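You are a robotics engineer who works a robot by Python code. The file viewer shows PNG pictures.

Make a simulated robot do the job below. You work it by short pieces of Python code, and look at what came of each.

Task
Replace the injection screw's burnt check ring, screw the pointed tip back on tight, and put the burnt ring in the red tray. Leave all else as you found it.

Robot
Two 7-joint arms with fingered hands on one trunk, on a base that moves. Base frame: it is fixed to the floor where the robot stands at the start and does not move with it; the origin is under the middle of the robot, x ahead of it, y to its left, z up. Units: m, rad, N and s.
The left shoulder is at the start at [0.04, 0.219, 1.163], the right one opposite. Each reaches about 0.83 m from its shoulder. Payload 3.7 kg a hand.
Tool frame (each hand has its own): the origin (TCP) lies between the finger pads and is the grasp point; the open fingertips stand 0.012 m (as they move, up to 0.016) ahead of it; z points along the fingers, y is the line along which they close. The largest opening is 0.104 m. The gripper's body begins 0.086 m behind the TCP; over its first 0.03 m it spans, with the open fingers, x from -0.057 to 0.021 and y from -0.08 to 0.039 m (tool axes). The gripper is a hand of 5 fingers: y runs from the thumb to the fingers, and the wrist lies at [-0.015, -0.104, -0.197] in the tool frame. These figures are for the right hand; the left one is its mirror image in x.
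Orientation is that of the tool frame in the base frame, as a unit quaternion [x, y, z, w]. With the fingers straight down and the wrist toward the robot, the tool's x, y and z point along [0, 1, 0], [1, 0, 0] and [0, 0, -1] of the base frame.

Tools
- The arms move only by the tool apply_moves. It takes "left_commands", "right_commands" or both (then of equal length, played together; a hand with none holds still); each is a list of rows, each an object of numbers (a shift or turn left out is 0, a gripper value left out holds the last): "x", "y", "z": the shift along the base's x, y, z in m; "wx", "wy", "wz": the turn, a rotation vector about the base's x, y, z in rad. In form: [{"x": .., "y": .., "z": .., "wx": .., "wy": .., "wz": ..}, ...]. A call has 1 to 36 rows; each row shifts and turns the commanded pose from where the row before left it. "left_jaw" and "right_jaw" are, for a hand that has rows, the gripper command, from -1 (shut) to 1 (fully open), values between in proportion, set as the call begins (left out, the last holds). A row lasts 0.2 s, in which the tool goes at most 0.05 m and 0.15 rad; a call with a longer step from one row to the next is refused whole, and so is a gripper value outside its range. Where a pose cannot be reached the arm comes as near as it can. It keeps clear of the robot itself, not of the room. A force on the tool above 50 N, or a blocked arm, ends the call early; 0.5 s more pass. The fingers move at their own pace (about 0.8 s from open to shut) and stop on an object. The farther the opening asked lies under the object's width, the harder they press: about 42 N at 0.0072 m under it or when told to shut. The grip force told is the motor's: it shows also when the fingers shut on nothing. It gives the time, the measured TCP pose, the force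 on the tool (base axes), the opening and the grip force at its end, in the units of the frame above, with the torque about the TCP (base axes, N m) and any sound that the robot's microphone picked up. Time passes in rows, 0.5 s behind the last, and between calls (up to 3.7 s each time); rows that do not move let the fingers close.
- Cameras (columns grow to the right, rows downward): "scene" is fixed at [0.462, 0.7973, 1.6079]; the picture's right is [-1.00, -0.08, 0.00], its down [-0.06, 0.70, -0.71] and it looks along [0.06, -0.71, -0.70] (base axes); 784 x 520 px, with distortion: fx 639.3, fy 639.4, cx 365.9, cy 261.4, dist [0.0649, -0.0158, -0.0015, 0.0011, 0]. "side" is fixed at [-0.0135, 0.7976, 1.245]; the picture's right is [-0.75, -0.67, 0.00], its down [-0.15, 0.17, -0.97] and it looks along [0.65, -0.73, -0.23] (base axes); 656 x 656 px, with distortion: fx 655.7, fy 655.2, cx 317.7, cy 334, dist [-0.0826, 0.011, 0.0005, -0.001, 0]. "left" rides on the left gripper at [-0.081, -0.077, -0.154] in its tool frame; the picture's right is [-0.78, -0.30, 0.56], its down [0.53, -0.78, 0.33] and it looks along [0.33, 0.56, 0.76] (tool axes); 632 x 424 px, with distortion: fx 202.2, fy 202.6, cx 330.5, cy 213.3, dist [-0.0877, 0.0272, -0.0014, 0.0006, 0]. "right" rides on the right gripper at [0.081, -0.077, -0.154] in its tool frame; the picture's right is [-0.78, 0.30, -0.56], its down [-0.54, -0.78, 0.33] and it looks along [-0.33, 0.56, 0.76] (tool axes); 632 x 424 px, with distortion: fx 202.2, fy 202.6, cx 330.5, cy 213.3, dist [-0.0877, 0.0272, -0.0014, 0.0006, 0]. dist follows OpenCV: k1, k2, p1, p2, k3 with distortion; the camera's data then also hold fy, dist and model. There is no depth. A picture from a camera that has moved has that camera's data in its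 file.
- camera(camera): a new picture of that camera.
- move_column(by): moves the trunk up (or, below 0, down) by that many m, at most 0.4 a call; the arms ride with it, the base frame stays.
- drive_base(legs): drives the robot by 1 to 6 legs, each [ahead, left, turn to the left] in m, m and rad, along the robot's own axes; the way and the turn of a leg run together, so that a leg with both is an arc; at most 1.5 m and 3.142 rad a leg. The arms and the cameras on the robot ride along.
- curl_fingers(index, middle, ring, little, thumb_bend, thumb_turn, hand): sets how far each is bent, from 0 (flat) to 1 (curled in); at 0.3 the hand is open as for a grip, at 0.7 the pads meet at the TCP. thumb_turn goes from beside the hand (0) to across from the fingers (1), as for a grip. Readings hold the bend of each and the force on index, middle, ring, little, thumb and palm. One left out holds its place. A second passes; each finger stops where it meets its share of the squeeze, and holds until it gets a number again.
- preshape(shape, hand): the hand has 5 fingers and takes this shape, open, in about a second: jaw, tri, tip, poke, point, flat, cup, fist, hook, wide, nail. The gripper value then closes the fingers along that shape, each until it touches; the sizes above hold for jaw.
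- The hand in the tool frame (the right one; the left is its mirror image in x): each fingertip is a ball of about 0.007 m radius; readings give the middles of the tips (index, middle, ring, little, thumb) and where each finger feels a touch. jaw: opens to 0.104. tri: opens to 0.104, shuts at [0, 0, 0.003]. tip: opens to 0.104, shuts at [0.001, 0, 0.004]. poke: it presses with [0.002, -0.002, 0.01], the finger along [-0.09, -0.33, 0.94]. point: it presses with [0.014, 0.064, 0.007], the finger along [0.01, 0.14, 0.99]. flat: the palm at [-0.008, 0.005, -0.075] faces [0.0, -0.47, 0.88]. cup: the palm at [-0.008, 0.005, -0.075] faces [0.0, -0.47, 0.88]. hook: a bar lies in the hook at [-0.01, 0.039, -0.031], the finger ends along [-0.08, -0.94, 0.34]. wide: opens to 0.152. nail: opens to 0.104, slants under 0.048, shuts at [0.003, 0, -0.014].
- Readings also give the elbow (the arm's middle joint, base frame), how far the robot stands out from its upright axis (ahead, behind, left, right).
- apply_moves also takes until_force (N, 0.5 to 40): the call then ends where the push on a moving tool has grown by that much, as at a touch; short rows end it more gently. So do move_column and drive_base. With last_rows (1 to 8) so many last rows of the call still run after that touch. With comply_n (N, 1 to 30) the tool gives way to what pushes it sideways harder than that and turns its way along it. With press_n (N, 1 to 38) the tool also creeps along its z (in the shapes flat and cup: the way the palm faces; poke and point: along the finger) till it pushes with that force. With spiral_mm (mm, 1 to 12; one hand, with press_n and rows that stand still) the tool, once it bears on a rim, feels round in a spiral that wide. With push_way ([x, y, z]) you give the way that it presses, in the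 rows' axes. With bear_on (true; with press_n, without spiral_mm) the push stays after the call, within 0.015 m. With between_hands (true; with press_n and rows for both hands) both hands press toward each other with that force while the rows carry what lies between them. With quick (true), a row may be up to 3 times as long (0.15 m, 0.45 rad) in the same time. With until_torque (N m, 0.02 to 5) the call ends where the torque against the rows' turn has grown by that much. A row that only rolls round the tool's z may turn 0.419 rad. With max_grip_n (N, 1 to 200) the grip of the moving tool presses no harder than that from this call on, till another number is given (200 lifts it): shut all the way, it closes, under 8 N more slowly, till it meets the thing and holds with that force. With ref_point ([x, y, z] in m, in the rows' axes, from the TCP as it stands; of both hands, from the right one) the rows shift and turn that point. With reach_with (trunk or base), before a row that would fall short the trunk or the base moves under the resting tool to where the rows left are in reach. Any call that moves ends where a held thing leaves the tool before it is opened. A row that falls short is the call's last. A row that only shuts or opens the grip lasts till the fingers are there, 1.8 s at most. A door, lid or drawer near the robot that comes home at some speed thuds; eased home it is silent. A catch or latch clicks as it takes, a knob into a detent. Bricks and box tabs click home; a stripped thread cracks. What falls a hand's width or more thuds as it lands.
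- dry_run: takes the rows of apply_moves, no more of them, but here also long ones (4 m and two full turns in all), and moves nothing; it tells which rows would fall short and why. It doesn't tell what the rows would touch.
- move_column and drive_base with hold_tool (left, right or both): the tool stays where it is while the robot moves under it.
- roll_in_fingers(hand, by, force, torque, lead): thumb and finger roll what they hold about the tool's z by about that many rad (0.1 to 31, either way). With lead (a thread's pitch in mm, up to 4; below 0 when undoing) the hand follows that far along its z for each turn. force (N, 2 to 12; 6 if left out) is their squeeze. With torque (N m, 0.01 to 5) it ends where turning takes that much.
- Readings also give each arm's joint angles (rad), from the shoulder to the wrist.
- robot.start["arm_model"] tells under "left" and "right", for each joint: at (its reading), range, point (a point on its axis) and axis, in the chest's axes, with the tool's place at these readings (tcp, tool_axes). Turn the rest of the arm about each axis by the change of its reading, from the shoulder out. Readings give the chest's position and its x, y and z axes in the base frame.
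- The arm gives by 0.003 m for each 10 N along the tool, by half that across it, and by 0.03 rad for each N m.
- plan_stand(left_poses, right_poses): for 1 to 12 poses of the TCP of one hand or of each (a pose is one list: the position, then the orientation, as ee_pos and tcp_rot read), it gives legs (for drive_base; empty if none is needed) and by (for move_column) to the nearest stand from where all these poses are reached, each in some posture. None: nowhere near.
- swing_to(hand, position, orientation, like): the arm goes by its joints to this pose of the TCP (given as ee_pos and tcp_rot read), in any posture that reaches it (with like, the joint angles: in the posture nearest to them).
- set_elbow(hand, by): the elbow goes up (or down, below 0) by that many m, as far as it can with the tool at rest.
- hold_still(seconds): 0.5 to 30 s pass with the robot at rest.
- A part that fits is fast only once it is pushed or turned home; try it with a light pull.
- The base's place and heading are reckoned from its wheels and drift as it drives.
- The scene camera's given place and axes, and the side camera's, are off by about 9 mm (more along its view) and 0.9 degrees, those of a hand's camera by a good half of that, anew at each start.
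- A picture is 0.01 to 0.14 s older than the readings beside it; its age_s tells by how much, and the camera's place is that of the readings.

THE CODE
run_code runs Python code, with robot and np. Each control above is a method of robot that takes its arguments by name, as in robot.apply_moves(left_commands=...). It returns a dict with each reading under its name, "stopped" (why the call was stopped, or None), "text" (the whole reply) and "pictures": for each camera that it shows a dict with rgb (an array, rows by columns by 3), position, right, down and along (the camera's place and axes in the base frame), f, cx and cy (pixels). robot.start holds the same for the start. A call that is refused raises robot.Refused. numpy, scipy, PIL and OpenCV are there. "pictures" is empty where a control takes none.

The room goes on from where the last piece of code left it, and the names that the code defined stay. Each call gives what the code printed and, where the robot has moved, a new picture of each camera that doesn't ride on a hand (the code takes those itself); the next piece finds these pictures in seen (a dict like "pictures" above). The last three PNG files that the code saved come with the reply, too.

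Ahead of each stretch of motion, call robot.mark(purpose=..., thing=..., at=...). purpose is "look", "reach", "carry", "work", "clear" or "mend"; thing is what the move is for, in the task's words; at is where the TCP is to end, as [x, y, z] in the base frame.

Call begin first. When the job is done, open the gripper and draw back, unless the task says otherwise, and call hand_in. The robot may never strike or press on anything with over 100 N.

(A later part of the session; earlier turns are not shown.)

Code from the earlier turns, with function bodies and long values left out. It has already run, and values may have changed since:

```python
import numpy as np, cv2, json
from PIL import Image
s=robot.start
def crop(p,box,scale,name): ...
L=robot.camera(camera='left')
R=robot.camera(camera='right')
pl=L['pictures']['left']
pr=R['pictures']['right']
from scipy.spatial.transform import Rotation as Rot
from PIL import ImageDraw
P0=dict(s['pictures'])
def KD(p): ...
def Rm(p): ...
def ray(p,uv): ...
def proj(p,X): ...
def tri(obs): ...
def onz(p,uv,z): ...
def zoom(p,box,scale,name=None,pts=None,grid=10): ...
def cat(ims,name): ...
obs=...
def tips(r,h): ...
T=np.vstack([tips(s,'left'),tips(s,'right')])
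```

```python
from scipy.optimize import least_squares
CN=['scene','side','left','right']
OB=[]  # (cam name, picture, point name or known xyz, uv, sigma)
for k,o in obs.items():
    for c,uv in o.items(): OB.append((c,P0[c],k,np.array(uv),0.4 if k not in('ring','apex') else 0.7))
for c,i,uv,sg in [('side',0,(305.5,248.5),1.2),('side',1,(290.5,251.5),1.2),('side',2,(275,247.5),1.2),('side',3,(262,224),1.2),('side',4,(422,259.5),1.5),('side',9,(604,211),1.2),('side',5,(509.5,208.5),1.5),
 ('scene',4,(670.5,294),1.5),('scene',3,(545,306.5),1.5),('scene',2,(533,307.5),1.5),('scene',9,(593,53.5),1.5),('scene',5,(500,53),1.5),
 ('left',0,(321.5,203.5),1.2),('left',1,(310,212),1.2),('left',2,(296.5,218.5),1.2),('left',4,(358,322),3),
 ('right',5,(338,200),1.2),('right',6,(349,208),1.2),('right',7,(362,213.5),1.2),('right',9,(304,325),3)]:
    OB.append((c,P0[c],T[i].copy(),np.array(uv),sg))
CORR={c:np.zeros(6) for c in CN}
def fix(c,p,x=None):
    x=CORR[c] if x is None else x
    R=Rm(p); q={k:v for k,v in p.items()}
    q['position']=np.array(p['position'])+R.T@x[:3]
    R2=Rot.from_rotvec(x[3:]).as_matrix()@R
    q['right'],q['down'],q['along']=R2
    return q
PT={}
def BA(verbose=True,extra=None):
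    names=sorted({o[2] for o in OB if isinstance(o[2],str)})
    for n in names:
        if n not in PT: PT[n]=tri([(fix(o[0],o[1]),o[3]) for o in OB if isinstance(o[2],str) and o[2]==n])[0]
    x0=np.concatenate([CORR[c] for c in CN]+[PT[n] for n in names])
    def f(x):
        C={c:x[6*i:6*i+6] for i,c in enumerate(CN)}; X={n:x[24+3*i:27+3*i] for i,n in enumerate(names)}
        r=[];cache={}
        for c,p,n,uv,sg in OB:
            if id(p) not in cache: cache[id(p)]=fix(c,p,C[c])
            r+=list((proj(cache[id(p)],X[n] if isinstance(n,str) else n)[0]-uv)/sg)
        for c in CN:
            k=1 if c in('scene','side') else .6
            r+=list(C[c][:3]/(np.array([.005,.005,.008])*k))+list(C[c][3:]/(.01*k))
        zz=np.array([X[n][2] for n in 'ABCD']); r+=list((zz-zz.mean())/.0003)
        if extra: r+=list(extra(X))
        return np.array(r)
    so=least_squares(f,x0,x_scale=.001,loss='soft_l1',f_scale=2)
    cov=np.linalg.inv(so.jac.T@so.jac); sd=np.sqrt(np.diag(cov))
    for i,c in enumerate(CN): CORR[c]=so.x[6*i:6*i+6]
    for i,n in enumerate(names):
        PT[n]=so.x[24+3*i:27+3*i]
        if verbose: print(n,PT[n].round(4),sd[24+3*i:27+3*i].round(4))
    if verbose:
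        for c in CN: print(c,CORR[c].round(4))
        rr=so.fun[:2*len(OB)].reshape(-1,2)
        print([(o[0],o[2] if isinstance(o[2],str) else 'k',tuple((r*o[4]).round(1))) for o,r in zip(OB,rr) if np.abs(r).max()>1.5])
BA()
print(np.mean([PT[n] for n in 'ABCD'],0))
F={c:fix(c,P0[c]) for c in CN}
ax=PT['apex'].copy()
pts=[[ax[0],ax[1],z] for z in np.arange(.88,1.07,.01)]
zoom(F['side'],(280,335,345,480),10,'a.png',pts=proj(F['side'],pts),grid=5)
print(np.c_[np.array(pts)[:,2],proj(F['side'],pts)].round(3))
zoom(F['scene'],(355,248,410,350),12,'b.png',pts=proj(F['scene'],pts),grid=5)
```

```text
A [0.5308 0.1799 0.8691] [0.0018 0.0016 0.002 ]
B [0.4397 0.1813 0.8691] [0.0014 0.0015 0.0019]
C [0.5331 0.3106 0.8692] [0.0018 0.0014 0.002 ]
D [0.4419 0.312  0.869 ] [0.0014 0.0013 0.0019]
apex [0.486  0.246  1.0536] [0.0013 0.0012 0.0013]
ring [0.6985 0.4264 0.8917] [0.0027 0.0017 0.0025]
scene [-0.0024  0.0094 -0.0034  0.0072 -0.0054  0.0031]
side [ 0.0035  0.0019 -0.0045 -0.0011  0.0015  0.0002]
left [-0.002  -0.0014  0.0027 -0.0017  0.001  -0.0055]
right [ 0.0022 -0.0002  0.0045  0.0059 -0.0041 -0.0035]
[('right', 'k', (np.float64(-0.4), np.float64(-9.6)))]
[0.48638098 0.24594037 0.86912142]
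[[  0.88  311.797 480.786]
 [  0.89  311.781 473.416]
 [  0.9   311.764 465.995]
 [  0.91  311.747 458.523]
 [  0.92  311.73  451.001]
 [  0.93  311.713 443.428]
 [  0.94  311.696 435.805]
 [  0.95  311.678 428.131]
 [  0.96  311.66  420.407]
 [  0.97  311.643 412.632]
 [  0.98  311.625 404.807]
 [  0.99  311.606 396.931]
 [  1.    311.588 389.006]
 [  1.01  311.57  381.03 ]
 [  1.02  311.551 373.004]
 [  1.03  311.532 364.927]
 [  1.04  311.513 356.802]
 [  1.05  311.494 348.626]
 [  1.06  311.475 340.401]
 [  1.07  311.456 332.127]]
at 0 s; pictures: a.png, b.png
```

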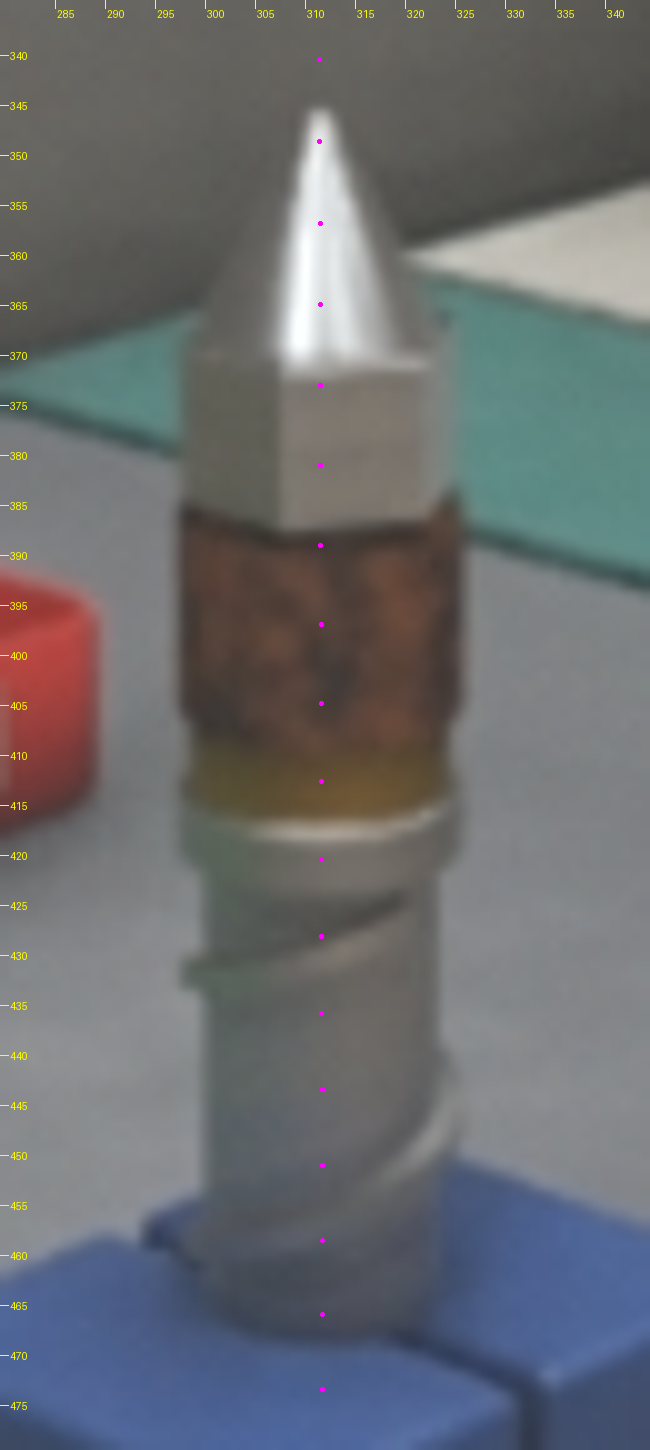

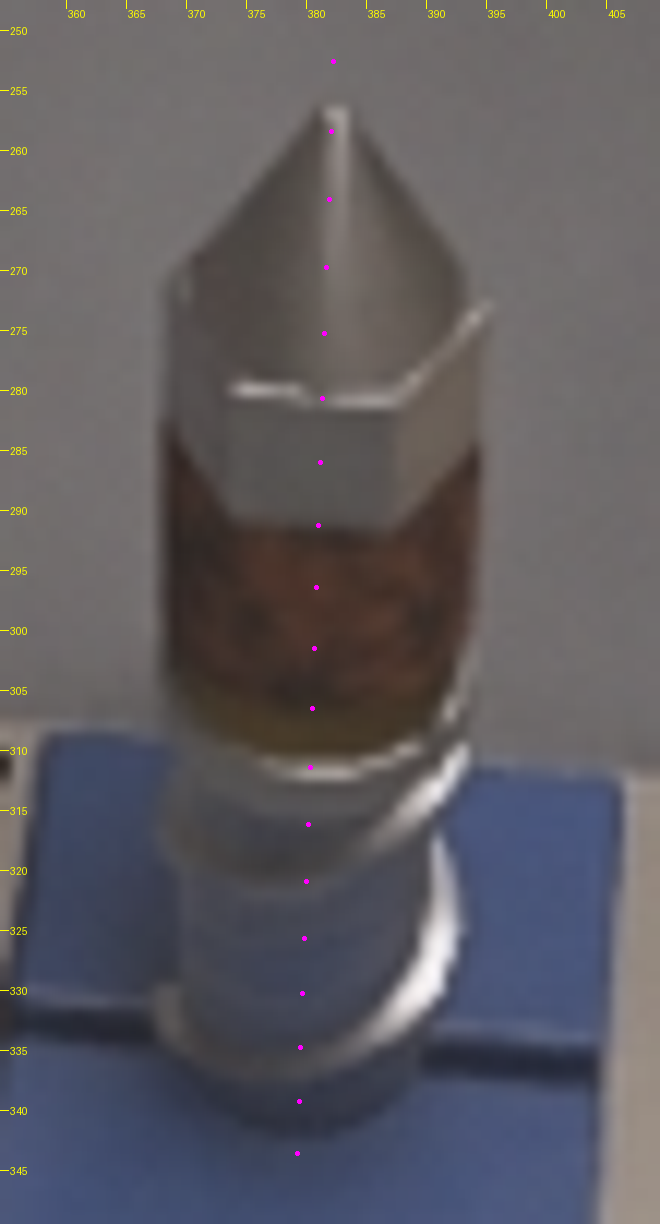

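```python
for uv in [(373.5,280),(387.5,281),(395,273)]:
    X=onz(F['scene'],uv,1.026); d=X[:2]-ax[:2]; print(X.round(4),np.hypot(*d).round(4),np.degrees(np.arctan2(d[1],d[0])).round(1))
for uv in [(373.7,291),(387,291.8)]:
    X=onz(F['scene'],uv,1.006); d=X[:2]-ax[:2]; print(X.round(4),np.hypot(*d).round(4),np.degrees(np.arctan2(d[1],d[0])).round(1))
for uv in [(307.5,387.5),(322,386.3)]:
    X=onz(F['side'],uv,1.006); d=X[:2]-ax[:2]; print(X.round(4),np.hypot(*d).round(4),np.degrees(np.arctan2(d[1],d[0])).round(1))
print('red',[onz(F['scene'],uv,0.895).round(3) for uv in [(174,233),(256,237),(240,300),(144,293)]])
print('red side',[onz(F['side'],uv,0.895).round(3) for uv in [(176,399),(237,380),(290,394),(229,416)]])
print('green',[onz(F['scene'],uv,0.875).round(3) for uv in [(169,398),(320,401),(306,514),(138,511)]])
# arm model
AM=s['arm_model']
def fk(h,q,full=False):
    m=AM[h]; R=np.eye(3); t=np.zeros(3); P=[];A=[]
    for i in range(7):
        a=np.array(m['axis'][i]);a=a/np.linalg.norm(a); p=np.array(m['point'][i])
        P.append(R@p+t);A.append(R@a)
        Ri=Rot.from_rotvec(a*(q[i]-m['at'][i])).as_matrix()
        t=R@(p-Ri@p)+t; R=R@Ri
    tcp=R@np.array(m['tcp'])+t; Rt=R@np.array(m['tool_axes']).T
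    return (tcp,Rt,np.array(P),np.array(A)) if full else (tcp,Rt)
R0=Rot.from_matrix(np.array([[0,1,0],[1,0,0],[0,0,-1.]]).T)
def Ry(deg): return Rot.from_euler('z',deg,degrees=True)*R0
def ik(h,pos,R,q0,chest=np.array([0,0.0026,1.1626]),w=0.02):
    rg=np.array(AM[h]['range']); q0=np.clip(q0,rg[:,0]+.021,rg[:,1]-.021)
    def f(q):
        p,Rt=fk(h,q); return np.r_[(p+chest-pos)*10,Rot.from_matrix(Rt@R.as_matrix().T).as_rotvec(),w*(q-q0)]
    so=least_squares(f,q0,bounds=(rg[:,0]+.02,rg[:,1]-.02)); return so.x,np.linalg.norm(so.fun[:3])/10,np.linalg.norm(so.fun[3:6])
for h in('right','left'):
    for rng in (range(0,200,20),range(0,-200,-20)):
        q=np.array(s[h+'_joint angles'])
        for y in rng:
            q,e1,e2=ik(h,np.array([.486,.246,1.02]),Ry(y),q); P=fk(h,q,True)[2]
            print(h,y,q.round(2),round(e1,4),round(e2,3),(P[3]+[0,0,1.1626]).round(2))
```

```text
[0.4953 0.2607 1.026 ] 0.0174 58.0
[0.4778 0.2609 1.026 ] 0.017 118.9
[0.4692 0.2463 1.026 ] 0.0168 179.0
[0.4947 0.2609 1.006 ] 0.0172 59.8
[0.4779 0.2608 1.006 ] 0.0169 118.9
[0.4811 0.2586 1.006 ] 0.0135 111.6
[0.4714 0.2438 1.006 ] 0.0148 -171.3
red [array([0.834, 0.06 , 0.895]), array([0.7  , 0.058, 0.895]), array([0.696, 0.195, 0.895]), array([0.839, 0.193, 0.895])]
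red side [array([0.833, 0.196, 0.895]), array([0.838, 0.059, 0.895]), array([0.712, 0.052, 0.895]), array([0.707, 0.19 , 0.895])]
green [array([0.757, 0.355, 0.875]), array([0.558, 0.343, 0.875]), array([0.554, 0.493, 0.875]), array([0.746, 0.505, 0.875])]
right 0 [ 1.72 -0.38 -1.58  1.07 -2.07  1.42 -1.66] 0.0044 0.095 [ 0.32 -0.08  1.21]
right 20 [ 1.71 -0.36 -1.56  1.05 -2.02  1.3  -2.01] 0.0 0.0 [ 0.33 -0.09  1.2 ]
right 40 [ 1.67 -0.27 -1.51  1.1  -1.93  1.15 -2.39] 0.0 0.0 [ 0.34 -0.12  1.19]
right 60 [ 1.6  -0.24 -1.41  1.03 -1.78  1.09 -2.89] 0.0 0.0 [ 0.34 -0.13  1.18]
right 80 [ 1.74 -0.17 -1.65  1.17 -1.57  0.83 -2.98] 0.0053 0.222 [ 0.35 -0.15  1.21]
right 100 [ 1.89 -0.13 -1.88  1.33 -1.57  0.53 -2.98] 0.0105 0.489 [ 0.34 -0.16  1.25]
right 120 [ 1.96 -0.38 -2.43  0.74 -2.84 -1.   -1.63] 0.0103 0.249 [ 0.31 -0.09  1.26]
right 140 [ 1.94 -0.38 -2.42  0.69 -2.84 -1.12 -1.91] 0.0158 0.377 [ 0.32 -0.09  1.25]
right 160 [ 1.94 -0.38 -2.43  0.7  -2.84 -1.19 -2.2 ] 0.0216 0.518 [ 0.31 -0.09  1.25]
right 180 [ 1.97 -0.38 -2.45  0.73 -2.84 -1.24 -2.51] 0.0269 0.66 [ 0.31 -0.09  1.26]
right 0 [ 1.72 -0.38 -1.58  1.07 -2.07  1.42 -1.66] 0.0044 0.095 [ 0.32 -0.08  1.21]
right -20 [ 1.71 -0.38 -1.57  1.08 -2.07  1.5  -1.35] 0.0104 0.229 [ 0.32 -0.08  1.2 ]
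right -40 [ 1.72 -0.38 -1.57  1.07 -2.    1.56 -1.06] 0.0165 0.364 [ 0.32 -0.08  1.21]
right -60 [ 1.74 -0.38 -1.57  1.03 -1.88  1.6  -0.78] 0.022 0.486 [ 0.32 -0.08  1.21]
right -80 [ 1.75 -0.38 -1.57  0.97 -1.73  1.62 -0.49] 0.0264 0.586 [ 0.32 -0.08  1.21]
right -100 [ 1.75 -0.38 -1.57  0.89 -1.55  1.61 -0.19] 0.0295 0.655 [ 0.32 -0.08  1.21]
right -120 [ 1.75 -0.38 -1.57  0.81 -1.37  1.6   0.11] 0.0309 0.685 [ 0.32 -0.08  1.21]
right -140 [ 1.74 -0.38 -1.57  0.72 -1.2   1.56  0.42] 0.0303 0.674 [ 0.32 -0.08  1.21]
right -160 [ 1.72 -0.38 -1.57  0.64 -1.05  1.52  0.72] 0.028 0.622 [ 0.32 -0.08  1.21]
right -180 [ 1.7  -0.38 -1.57  0.58 -0.95  1.46  1.01] 0.024 0.534 [ 0.32 -0.08  1.2 ]
left 0 [ 1.13  0.97 -0.83  2.06  0.99 -1.61  0.86] 0.0 0.001 [0.22 0.47 1.09]
left 20 [ 1.17  0.87 -0.88  2.07  0.84 -1.85  1.2 ] 0.0 0.0 [0.25 0.45 1.09]
left 40 [ 1.38  0.82 -1.15  2.01  0.89 -1.99  1.61] 0.0 0.001 [0.27 0.44 1.13]
left 60 [ 1.7   0.75 -1.55  1.9   1.13 -1.99  2.06] 0.0 0.001 [0.28 0.42 1.2 ]
left 80 [ 1.86  0.64 -1.79  1.75  1.37 -1.99  2.39] 0.0 0.0 [0.3  0.39 1.24]
left 100 [ 1.94  0.54 -1.94  1.57  1.6  -1.99  2.66] 0.0 0.0 [0.31 0.36 1.26]
left 120 [ 1.98  0.46 -2.05  1.39  1.83 -1.99  2.88] 0.0 0.0 [0.31 0.34 1.27]
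left 140 [ 2.12  0.29 -2.46  1.23  2.27 -1.83  2.98] 0.0 0.001 [0.31 0.29 1.31]
left 160 [ 2.04  0.24 -2.55  0.97  2.48 -1.96  2.98] 0.0049 0.163 [0.32 0.28 1.29]
left 180 [ 2.    0.3  -2.55  0.87  2.61 -1.99  2.98] 0.0102 0.401 [0.33 0.3  1.27]
left 0 [ 1.13  0.97 -0.83  2.06  0.99 -1.61  0.86] 0.0 0.001 [0.22 0.47 1.09]
left -20 [ 1.09  1.02 -0.78  1.99  1.19 -1.43  0.46] 0.0 0.0 [0.2  0.48 1.09]
left -40 [ 1.07  1.02 -0.72  1.87  1.42 -1.38  0.01] 0.0 0.0 [0.2  0.48 1.09]
left -60 [ 1.08  0.96 -0.69  1.72  1.61 -1.46 -0.41] 0.0 0.0 [0.22 0.47 1.09]
left -80 [ 1.12  0.86 -0.7   1.55  1.74 -1.63 -0.78] 0.0 0.0 [0.24 0.45 1.08]
left -100 [ 1.19  0.76 -0.73  1.37  1.8  -1.83 -1.12] 0.0 0.0 [0.27 0.43 1.09]
left -120 [ 1.3   0.68 -0.86  1.2   1.86 -1.99 -1.44] 0.0 0.0 [0.29 0.41 1.11]
left -140 [ 1.57  0.66 -1.37  1.08  2.1  -1.99 -1.84] 0.0 0.001 [0.3  0.4  1.17]
left -160 [ 1.8   0.55 -1.86  1.01  2.3  -1.99 -2.28] 0.0 0.001 [0.31 0.37 1.22]
left -180 [ 1.93  0.44 -2.15  1.01  2.36 -1.99 -2.67] 0.0 0.001 [0.32 0.34 1.26]
at 0 s; pictures: none, as the robot has not moved
```

```python
def yawrange(h,pos,chest,y0):
    q=np.array(s[h+'_joint angles'])
    for _ in range(3): q,e1,e2=ik(h,pos,Ry(y0),q,chest)
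    if e1>5e-4 or e2>.005: return None
    out=[]
    for sg in(-1,1):
        qq=q.copy();y=y0
        while abs(y-y0)<220:
            qn,e1,e2=ik(h,pos,Ry(y+sg*10),qq,chest)
            if e1>5e-4 or e2>.005: break
            qq=qn;y+=sg*10
        out.append(y)
    return out
def reach(h,pos,R,chest):
    q=np.array(s[h+'_joint angles'])
    for _ in range(3): q,e1,e2=ik(h,np.array(pos),R,q,chest)
    return (round(e1,4),round(e2,3),round(q[3],2))
for d in (0,.08,.12,.16,.2):
  for dz in (0,-.08):
    ch=np.array([0,d+.0026,1.1626+dz])
    print(d,dz,yawrange('right',np.array([.486,.246,1.02]),ch,30),'newring',reach('left',[.6985,.4264,.88],Ry(0),ch),'red',reach('left',[.735,.155,.89],Ry(-15),ch))
print(robot.plan_stand(left_poses=[[.6985,.4264,.88,*Ry(0).as_quat()],[.735,.155,.89,*Ry(-15).as_quat()],[.486,.246,.99,*Ry(0).as_quat()]],right_poses=[[.486,.246,1.02,*Ry(y).as_quat()] for y in(0,60,120)])['text'])
print(robot.plan_stand(left_poses=[[.6985,.4264,.88,*Ry(0).as_quat()],[.735,.155,.89,*Ry(-15).as_quat()],[.486,.246,.99,*Ry(0).as_quat()]],right_poses=[[.486,.246,1.02,*Ry(y).as_quat()] for y in(0,60)])['text'])
print('edge',[onz(F['scene'],uv,0.863).round(3) for uv in [(477,210),(490,519),(172,190),(1,515)]])
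```

```text
0 0 [20, 60] newring (np.float64(0.0), np.float64(0.0), np.float64(0.46)) red (np.float64(0.0), np.float64(0.0), np.float64(0.45))
0 -0.08 [20, 60] newring (np.float64(0.0), np.float64(0.0), np.float64(0.57)) red (np.float64(0.0), np.float64(0.0), np.float64(0.54))
0.08 0 [-20, 60] newring (np.float64(0.0), np.float64(0.0), np.float64(0.79)) red (np.float64(0.0001), np.float64(0.002), np.float64(0.15))
0.08 -0.08 [-20, 60] newring (np.float64(0.0), np.float64(0.0), np.float64(0.85)) red (np.float64(0.0), np.float64(0.0), np.float64(0.37))
0.12 0 [-50, 60] newring (np.float64(0.0), np.float64(0.0), np.float64(0.87)) red (np.float64(0.002), np.float64(0.035), np.float64(0.13))
0.12 -0.08 [-40, 60] newring (np.float64(0.0), np.float64(0.0), np.float64(0.93)) red (np.float64(0.0007), np.float64(0.015), np.float64(0.13))
0.16 0 [-70, 60] newring (np.float64(0.0), np.float64(0.0), np.float64(0.92)) red (np.float64(0.0047), np.float64(0.08), np.float64(0.13))
0.16 -0.08 [-60, 60] newring (np.float64(0.0), np.float64(0.0), np.float64(0.98)) red (np.float64(0.003), np.float64(0.057), np.float64(0.13))
0.2 0 [-90, 60] newring (np.float64(0.0), np.float64(0.0), np.float64(0.95)) red (np.float64(0.0084), np.float64(0.134), np.float64(0.13))
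0.2 -0.08 [-80, 60] newring (np.float64(0.0), np.float64(0.0), np.float64(1.0)) red (np.float64(0.006), np.float64(0.11), np.float64(0.13))
legs: [[0.15, 0.15, 0.0]]
by: -0.1
legs: [[0.15, 0.15, 0.0]]
by: -0.1
edge [array([ 0.333, -0.08 ,  0.863]), array([0.342, 0.475, 0.863]), array([ 0.888, -0.087,  0.863]), array([0.904, 0.515, 0.863])]
at 0 s; pictures: scene, side
```

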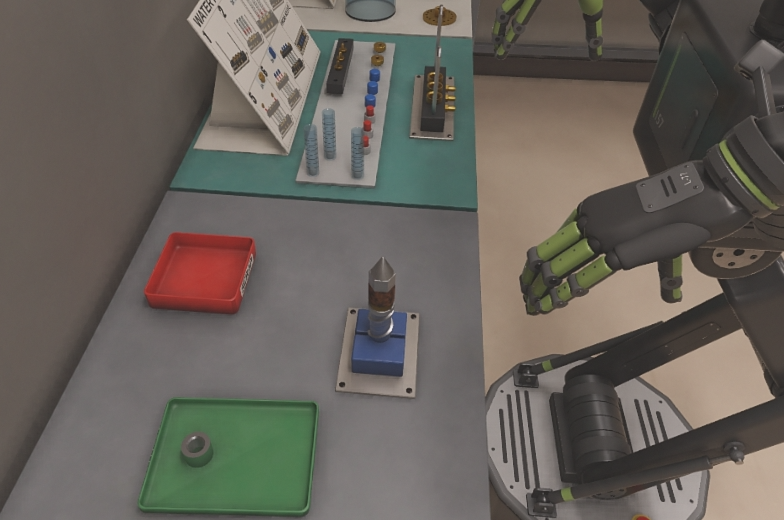

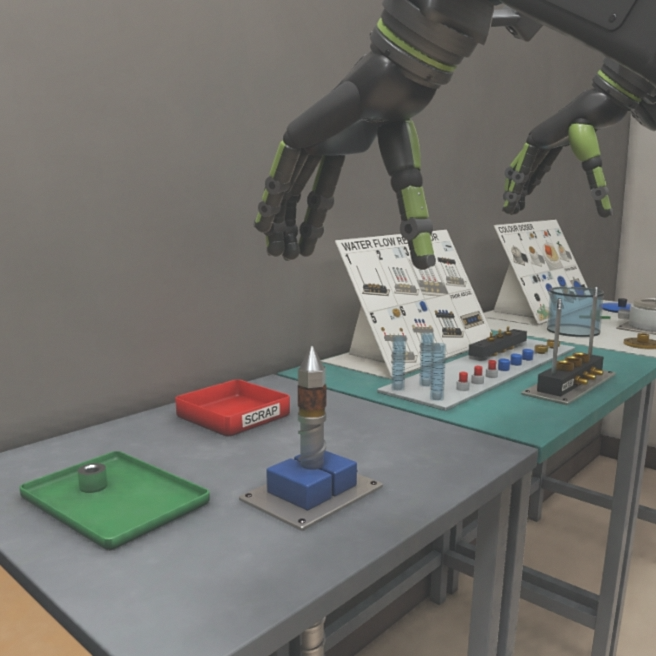

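```python
def rows_to(p0,R0_,p1,R1,step=.04,rstep=.13,n=None):
    dp=np.array(p1)-np.array(p0); rv=(R1*R0_.inv()).as_rotvec()
    n=n or max(1,int(np.ceil(max(np.linalg.norm(dp)/step,np.linalg.norm(rv)/rstep))))
    return [dict(zip(['x','y','z','wx','wy','wz'],map(float,np.r_[dp,rv]/n))) for _ in range(n)]
pr0=np.array(s['right_ee_pos']);Rr0=Rot.from_quat(s['right_tcp_rot'])
for dx,dy in [(0,0),(0,.16),(0.05,.2),(0,.25),(0.05,.3)]:
    tgt=np.array([.486-dx,.246-dy,1.02])
    for sg in(1,-1):
        rows=rows_to(pr0,Rr0,tgt,Ry(29),n=2)+[{'wz':sg*np.radians(15)}]*12
        r=robot.dry_run(right_commands=rows)
        print(dx,dy,sg,r['text'][:420].replace('\n',' | '))
for nm,a,b in [('basefront',(510,290),(241,365))]:
    pass
print(tri([(F['left'],np.array((583.5,371.5))),(F['right'],np.array((105.5,349)))]))
for z in(0.15,0.2,0.25,.3):
    print(z,[onz(F['scene'],uv,z).round(3) for uv in [(486,415),(492,470),(515,370),(560,355)]])
```

```text
0 0 1 right hand would fall short: row 5, 6, 7, 8, 9, 10, 11, 12, 13, 14 (row 5: joint 7 at its end (1 is at the shoulder); short by 0.001 m and 0.157 rad; no clear posture reaches the last pose from here; it does with the base 0.141 m ahead and 0.141 to the left; with reach_with the robot looks for a place from which the rows are in reach) | right fingertips at the last pose, as now bent (base frame): [[0.437, 0.211, 1.018]
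0 0 -1 right hand would fall short: row 4, 5, 6, 7, 8, 9, 10, 11, 12, 13, 14 (row 4: joint 2 at its end (1 is at the shoulder); short by 0.001 m and 0.175 rad; no clear posture reaches the last pose from here; it does with the base 0.141 m ahead and 0.141 to the left; with reach_with the robot looks for a place from which the rows are in reach) | right fingertips at the last pose, as now bent (base frame): [[0.437, 0.211, 1.0
0 0.16 1 right hand would fall short: row 5, 6, 7, 8, 9, 10, 11, 12, 13, 14 (row 5: joint 7 at its end (1 is at the shoulder); short by 0.001 m and 0.14 rad; no clear posture reaches the last pose from here; it does with the base 0.1 m ahead and 0.0 to the left; it does with the tool turned by [0.262, -0.454, 0.0] rad about the base axes; with reach_with the robot looks for a place from which the rows are in reach) | right fing
0 0.16 -1 right hand would fall short: row 10, 11, 12, 13, 14 (row 10: joint 2, 6 at its end (1 is at the shoulder); short by 0.001 m and 0.192 rad; no clear posture reaches the last pose from here; it does with the base 0.1 m ahead and 0.0 to the left; it does with the tool turned by [0.262, -0.454, 0.0] rad about the base axes; with reach_with the robot looks for a place from which the rows are in reach) | right fingertips at 
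0.05 0.2 1 right hand would fall short: row 5, 6, 7, 8, 9, 10, 11, 12, 13, 14 (row 5: joint 7 at its end (1 is at the shoulder); short by 0.0 m and 0.052 rad; another posture of the arm reaches the last pose; with reach_with the robot looks for a place from which the rows are in reach) | right fingertips at the last pose, as now bent (base frame): [[0.387, 0.011, 1.018], [0.378, 0.025, 1.017], [0.37, 0.04, 1.021], [0.364, 0.054, 
0.05 0.2 -1 every row is in reach | right fingertips at the last pose, as now bent (base frame): [[0.387, 0.011, 1.018], [0.378, 0.025, 1.017], [0.37, 0.04, 1.021], [0.364, 0.054, 1.04], [0.486, 0.073, 1.019]]
0 0.25 1 right hand would fall short: row 5, 6, 7, 8, 9, 10, 11, 12, 13, 14 (row 5: joint 7 at its end (1 is at the shoulder); short by 0.0 m and 0.227 rad; the last pose is in reach with the trunk moved by 0.05 m; with reach_with the robot looks for a place from which the rows are in reach) | right fingertips at the last pose, as now bent (base frame): [[0.437, -0.039, 1.018], [0.428, -0.025, 1.017], [0.42, -0.01, 1.021], [0.4
0 0.25 -1 right hand would fall short: row 14 (row 14: joint 3, 6 at its end (1 is at the shoulder); short by 0.002 m and 0.14 rad; the last pose is in reach with the trunk moved by 0.05 m; with reach_with the robot looks for a place from which the rows are in reach) | right fingertips at the last pose, as now bent (base frame): [[0.437, -0.039, 1.018], [0.428, -0.025, 1.017], [0.42, -0.01, 1.021], [0.414, 0.004, 1.04], [0.536, 
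0.05 0.3 1 right hand would fall short: row 5, 6, 7, 8, 9, 10, 11, 12, 13, 14 (row 5: joint 7 at its end (1 is at the shoulder); short by 0.0 m and 0.192 rad; another posture of the arm reaches the last pose; with reach_with the robot looks for a place from which the rows are in reach) | right fingertips at the last pose, as now bent (base frame): [[0.387, -0.089, 1.018], [0.378, -0.075, 1.017], [0.37, -0.06, 1.021], [0.364, -0.0
0.05 0.3 -1 every row is in reach | right fingertips at the last pose, as now bent (base frame): [[0.387, -0.089, 1.018], [0.378, -0.075, 1.017], [0.37, -0.06, 1.021], [0.364, -0.046, 1.04], [0.486, -0.027, 1.019]]
(array([0.00944211, 0.2120647 , 0.49996224]), [array([ -9.4, -12.3]), array([-11.1,   9.9])])
0.15 [array([ 0.219, -0.113,  0.15 ]), array([0.213, 0.037, 0.15 ]), array([ 0.132, -0.262,  0.15 ]), array([ 0.003, -0.325,  0.15 ])]
0.2 [array([ 0.227, -0.082,  0.2  ]), array([0.221, 0.064, 0.2  ]), array([ 0.143, -0.225,  0.2  ]), array([ 0.019, -0.286,  0.2  ])]
0.25 [array([ 0.235, -0.05 ,  0.25 ]), array([0.23, 0.09, 0.25]), array([ 0.155, -0.188,  0.25 ]), array([ 0.035, -0.247,  0.25 ])]
0.3 [array([ 0.244, -0.018,  0.3  ]), array([0.239, 0.117, 0.3  ]), array([ 0.166, -0.152,  0.3  ]), array([ 0.051, -0.208,  0.3  ])]
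at 0 s; pictures: scene, side
```

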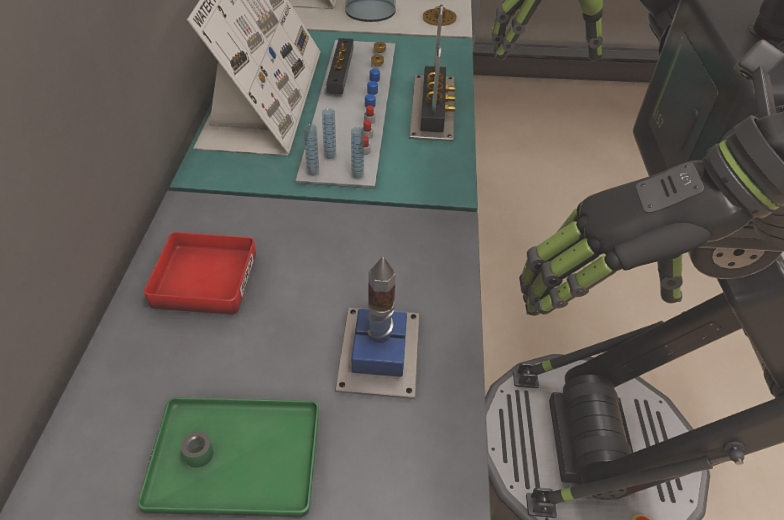

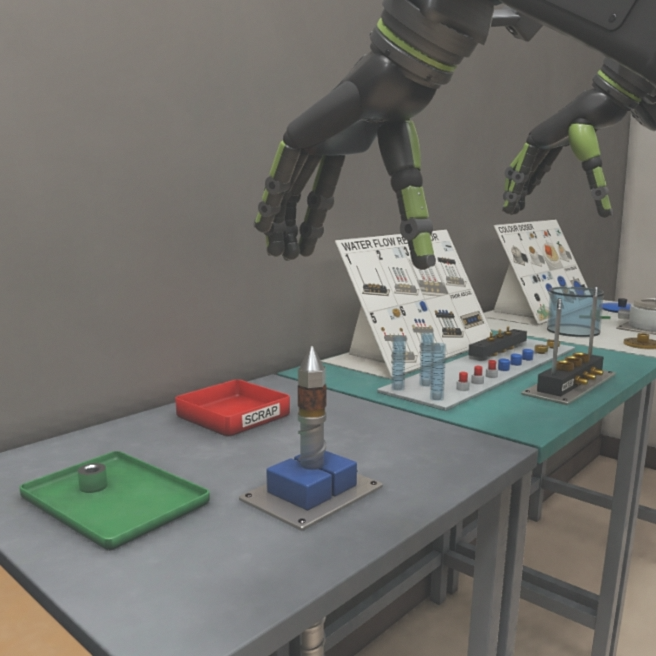

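```python
pl0=np.array(s['left_ee_pos']);Rl0=Rot.from_quat(s['left_tcp_rot'])
tgt=np.array([.486,.246,1.02])
for sg,n in((1,10),(-1,9)):
    rows=rows_to(pl0,Rl0,tgt,Ry(-31),n=2)+[{'wz':sg*np.radians(15)}]*n
    print(sg,robot.dry_run(left_commands=rows)['text'][:400])
rows=rows_to(pl0,Rl0,tgt,Ry(-31),n=2)+[{'wz':np.radians(15)}]*8+[{'wz':-np.radians(30)}]*6+[{'wz':np.radians(30)}]*6
print(robot.dry_run(left_commands=rows)['text'][:400])
for t,y in (([.6985,.4264,.882],10),([.75,.14,.885],-10),([.766,.127,.885],-10),([.61,.40,.88],0)):
    print(t,robot.dry_run(left_commands=rows_to(pl0,Rl0,t,Ry(y),n=4))['text'][:300])
```

```text
1 every row is in reach
left fingertips at the last pose, as now bent (base frame): [[0.463, 0.299, 1.018], [0.448, 0.292, 1.017], [0.432, 0.284, 1.021], [0.421, 0.274, 1.04], [0.514, 0.194, 1.019]]
-1 every row is in reach
left fingertips at the last pose, as now bent (base frame): [[0.428, 0.237, 1.018], [0.431, 0.22, 1.017], [0.434, 0.204, 1.021], [0.441, 0.19, 1.04], [0.543, 0.26, 1.019]]
every row is in reach
left fingertips at the last pose, as now bent (base frame): [[0.493, 0.303, 1.018], [0.476, 0.305, 1.017], [0.459, 0.306, 1.021], [0.444, 0.303, 1.04], [0.485, 0.186, 1.019]]
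[0.6985, 0.4264, 0.882] every row is in reach
left fingertips at the last pose, as now bent (base frame): [[0.757, 0.43, 0.88], [0.755, 0.447, 0.879], [0.753, 0.464, 0.883], [0.747, 0.478, 0.902], [0.64, 0.415, 0.881]]
[0.75, 0.14, 0.885] left hand would fall short: row 4 (row 4: the arm is stretched; short by 0.004 m and 0.0 rad; the last pose is in reach with the trunk moved by -0.05 m; with reach_with the robot looks for a place from which the rows are in reach)
left fingertips at the last pose, as now bent (base frame): [[0.806, 
[0.766, 0.127, 0.885] left hand would fall short: row 4 (row 4: the arm is stretched; short by 0.024 m and 0.0 rad; no clear posture reaches the last pose from here; it does with the base 0.1 m ahead and 0.0 to the left; it does with the tool turned by [-0.087, -0.524, 0.0] rad about the base axes; with reach_with the ro
[0.61, 0.4, 0.88] every row is in reach
left fingertips at the last pose, as now bent (base frame): [[0.668, 0.394, 0.878], [0.669, 0.411, 0.877], [0.67, 0.428, 0.881], [0.667, 0.443, 0.9], [0.551, 0.4, 0.879]]
at 0 s; pictures: scene, side
```

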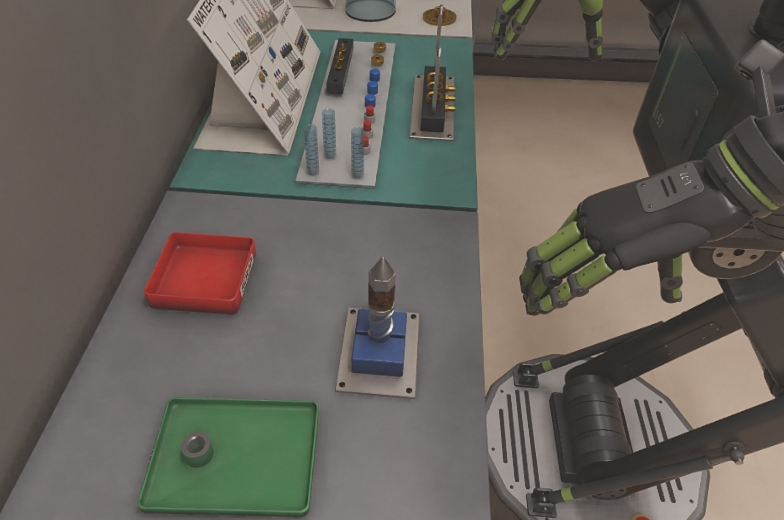

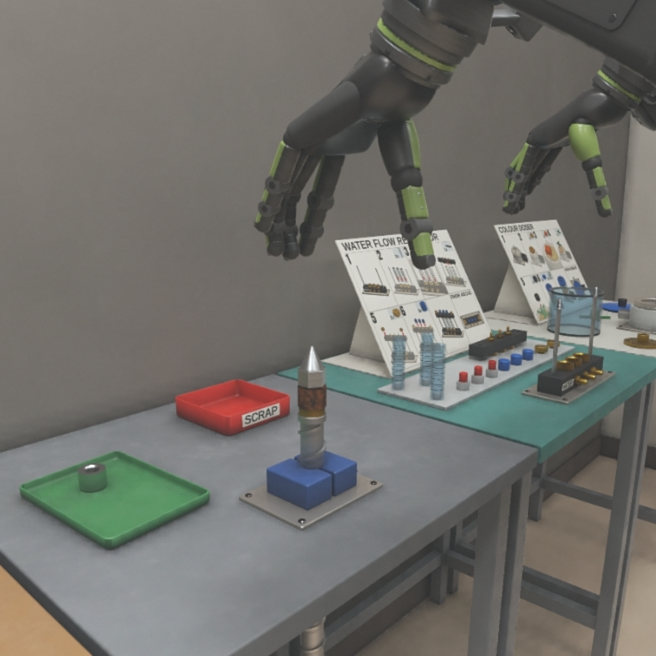

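```python
KEYS=['x','y','z','wx','wy','wz']
LOG=[]
def jw(w): return float(np.clip(2*w/0.104-1,-1,1))
def yaw(r,h='left'):
    y=Rot.from_quat(r[h+'_tcp_rot']).apply([0,1,0]); return np.degrees(np.arctan2(y[1],y[0]))
def show(r,full=False,h='left'):
    global last
    last=r; LOG.append({k:v for k,v in r.items() if k!='pictures'})
    z=Rot.from_quat(r[h+'_tcp_rot']).apply([0,0,1])
    print('t',r['clock'],'stop',r['stopped'],'pos',r[h+'_ee_pos'],'yaw %.1f'%yaw(r),'z',z[:2].round(3),'F',r[h+'_wrist_force'],'T',r[h+'_torque'],'w',r[h+'_grip_width'],'g',r[h+'_grasp_force'],'ff',r[h+'_finger forces'])
    known=set(s.keys())
    ex={k:v for k,v in r.items() if k not in known}
    if ex: print('   ',ex)
    if full: print(r['text'])
    return r
def path_rows(p0,Ra,way,Rb,step=.04,rstep=.12,n=None,rend=1.0):
    # smooth path through way points, eased at both ends
    W=np.array([p0]+list(way),float)
    for _ in range(3):
        if len(W)>2:
            N=[W[0]]
            for i in range(1,len(W)-1):
                a=W[i-1]-W[i];b=W[i+1]-W[i]
                N+=[W[i]+a*min(.25,.02/max(np.linalg.norm(a),1e-9)),W[i]+b*min(.25,.02/max(np.linalg.norm(b),1e-9))]
            W=np.array(N+[W[-1]])
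    d=np.r_[0,np.cumsum(np.linalg.norm(np.diff(W,axis=0),axis=1))]+np.arange(len(W))*1e-9
    rv=(Rb*Ra.inv()).as_rotvec()
    n=n or max(2,int(np.ceil(1.5*max(d[-1]/step,np.linalg.norm(rv)/rstep/rend))))
    t=np.linspace(0,1,n+1); u=3*t**2-2*t**3
    P=np.array([np.interp(u*d[-1],d,W[:,k]) for k in range(3)]).T
    ur=np.clip(u/rend,0,1)
    return [dict(zip(KEYS,map(float,np.r_[P[i+1]-P[i],rv*(ur[i+1]-ur[i])]))) for i in range(n)]
def go(way,R=None,w=None,step=.04,n=None,rend=1.0,hold=0,**kw):
    p0=np.array(last['left_ee_pos']);Ra=Rot.from_quat(last['left_tcp_rot'])
    way=np.atleast_2d(way)
    rows=path_rows(p0,Ra,way,R if R is not None else Ra,step,n=n,rend=rend)+[{}]*hold
    if w is not None: kw['left_jaw']=jw(w)
    return show(robot.apply_moves(left_commands=rows,**kw))
def cam(c): return robot.camera(camera=c)['pictures'][c]
last=s
robot.mark(purpose='reach',thing='pointed tip',at=[.486,.246,1.02])
r=show(robot.preshape(shape='tri',hand='left')); print(r['left_fingertips'])
r=go([[.47,.26,1.12],[.486,.246,1.08]],Ry(-31),w=.056); print(r['left_fingertips'],r['left_joint angles'])
P1={c:cam(c) for c in CN}; r1=r
zoom(P1['left'],(0,0,632,424),2,'a.png',grid=50)
zoom(P1['right'],(0,0,632,424),2,'b.png',grid=50)
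```

```text
t 0.9 stop None pos [0.2895, 0.4109, 1.1923] yaw -0.0 z [-0.001 -0.001] F [0.0, 0.2, 0.0] T [-0.01, 0.01, -0.01] w 0.1019 g 0.0 ff [0.1, 0.1, 0.0, 0.1, 0.0, 0.0]
[[-0.009, 0.0576, 0.0032], [0.009, 0.0593, 0.0039], [0.0253, -0.0079, -0.0494], [0.036, -0.0095, -0.0554], [0.0, -0.0591, 0.0015]]
t 4.1 stop None pos [0.4878, 0.2438, 1.0808] yaw -30.8 z [0. 0.] F [-0.3, -0.4, 0.3] T [0.02, 0.03, 0.01] w 0.0549 g 0.0 ff [0.1, 0.0, 0.1, 0.0, 0.1, 0.0]
    {"left joints allow a turn about the tool's z of": [1.92, -1.92]}
[[-0.0085, 0.0351, 0.0045], [0.0095, 0.0353, 0.0033], [0.0248, -0.0064, -0.0538], [0.0364, -0.0078, -0.0621], [0.0016, -0.0361, 0.0037]] [-0.524, 2.25, 0.571, 1.878, 2.044, -0.707, 0.106]
at 4 s; pictures: scene, side, a.png, b.png
```

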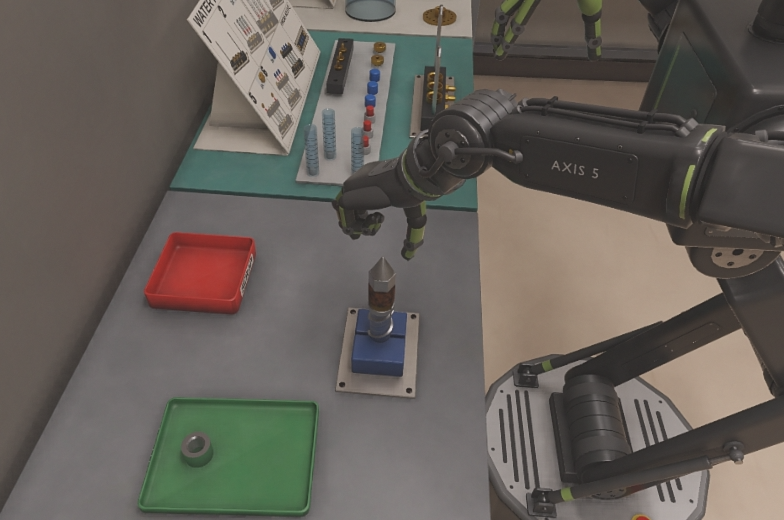

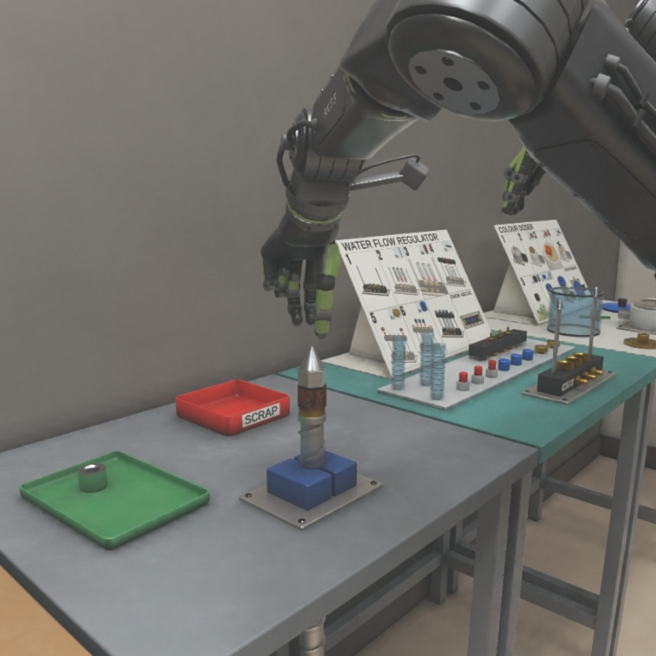

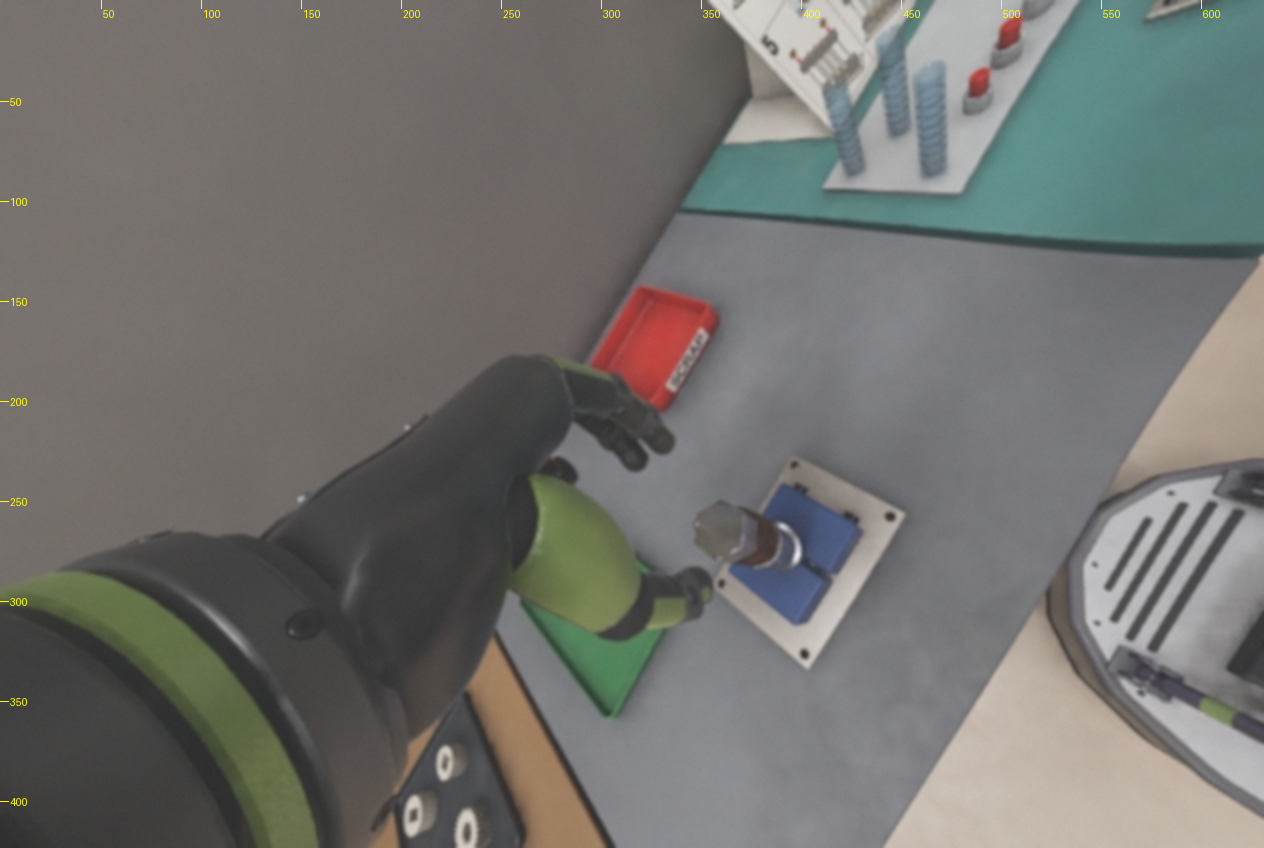

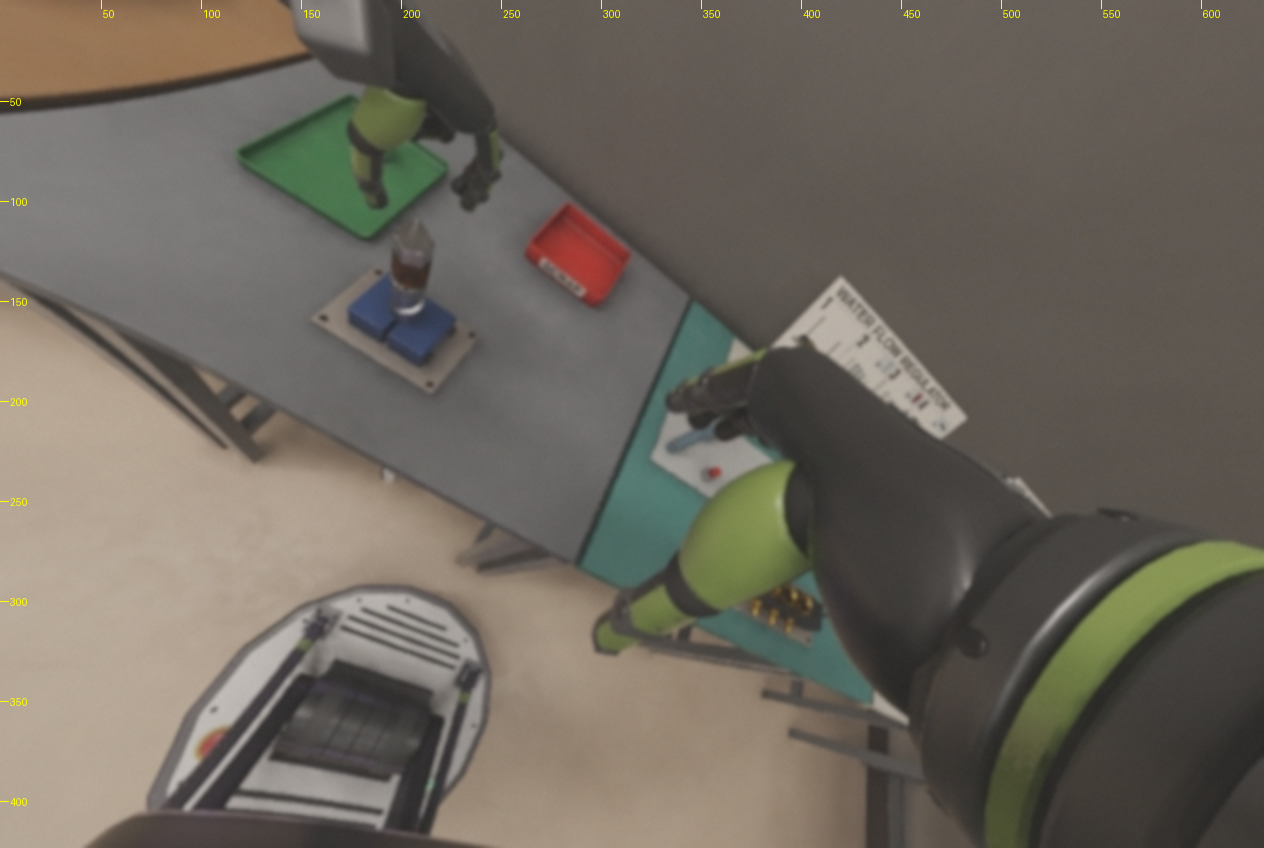

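```python
T1=tips(r1,'left')
G={c:fix(c,P1[c]) for c in CN}
print(P1['left']['position'], np.array(r1['left_ee_pos'])+Rot.from_quat(r1['left_tcp_rot']).apply([-.081,-.077,-.154]), np.array(s['left_ee_pos'])+Rot.from_quat(s['left_tcp_rot']).apply([-.081,-.077,-.154]),pl['position'])
pts=np.vstack([T1[[0,1,4]],[PT[n] for n in ['A','B','C','D','apex']]])
for c in CN: print(c,proj(G[c],pts).round(1).tolist())
zoom(G['left'],(300,200,460,340),8,'a.png',pts=proj(G['left'],pts))
cat([zoom(G['side'],(275,290,345,375),10,pts=proj(G['side'],pts)),zoom(G['scene'],(330,195,430,280),10,pts=proj(G['scene'],pts))],'b.png')
zoom(G['right'],(150,70,260,200),8,'c.png',pts=proj(G['right'],pts))
```

```text
[0.3795 0.2134 1.2355] [0.38017264 0.21369435 1.2348    ] [0.2123 0.3296 1.3464] [0.2122 0.3284 1.3461]
scene [[361.8, 226.3], [353.0, 233.5], [405.8, 254.1], [352.4, 311.2], [412.8, 315.9], [341.5, 383.9], [408.5, 389.8], [382.2, 256.4]]
side [[310.0, 320.0], [295.8, 319.9], [319.5, 332.4], [320.2, 462.3], [372.9, 482.4], [247.9, 494.8], [301.3, 520.4], [311.5, 345.7]]
left [[330.4, 219.3], [316.3, 228.0], [346.0, 292.0], [396.5, 231.8], [444.0, 257.6], [359.7, 290.7], [400.8, 325.8], [346.7, 260.4]]
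right [[233.0, 100.5], [228.4, 91.7], [186.5, 97.5], [235.0, 166.7], [213.9, 191.4], [188.4, 135.0], [160.6, 158.1], [207.4, 107.2]]
at 4 s; pictures: a.png, b.png, c.png
```

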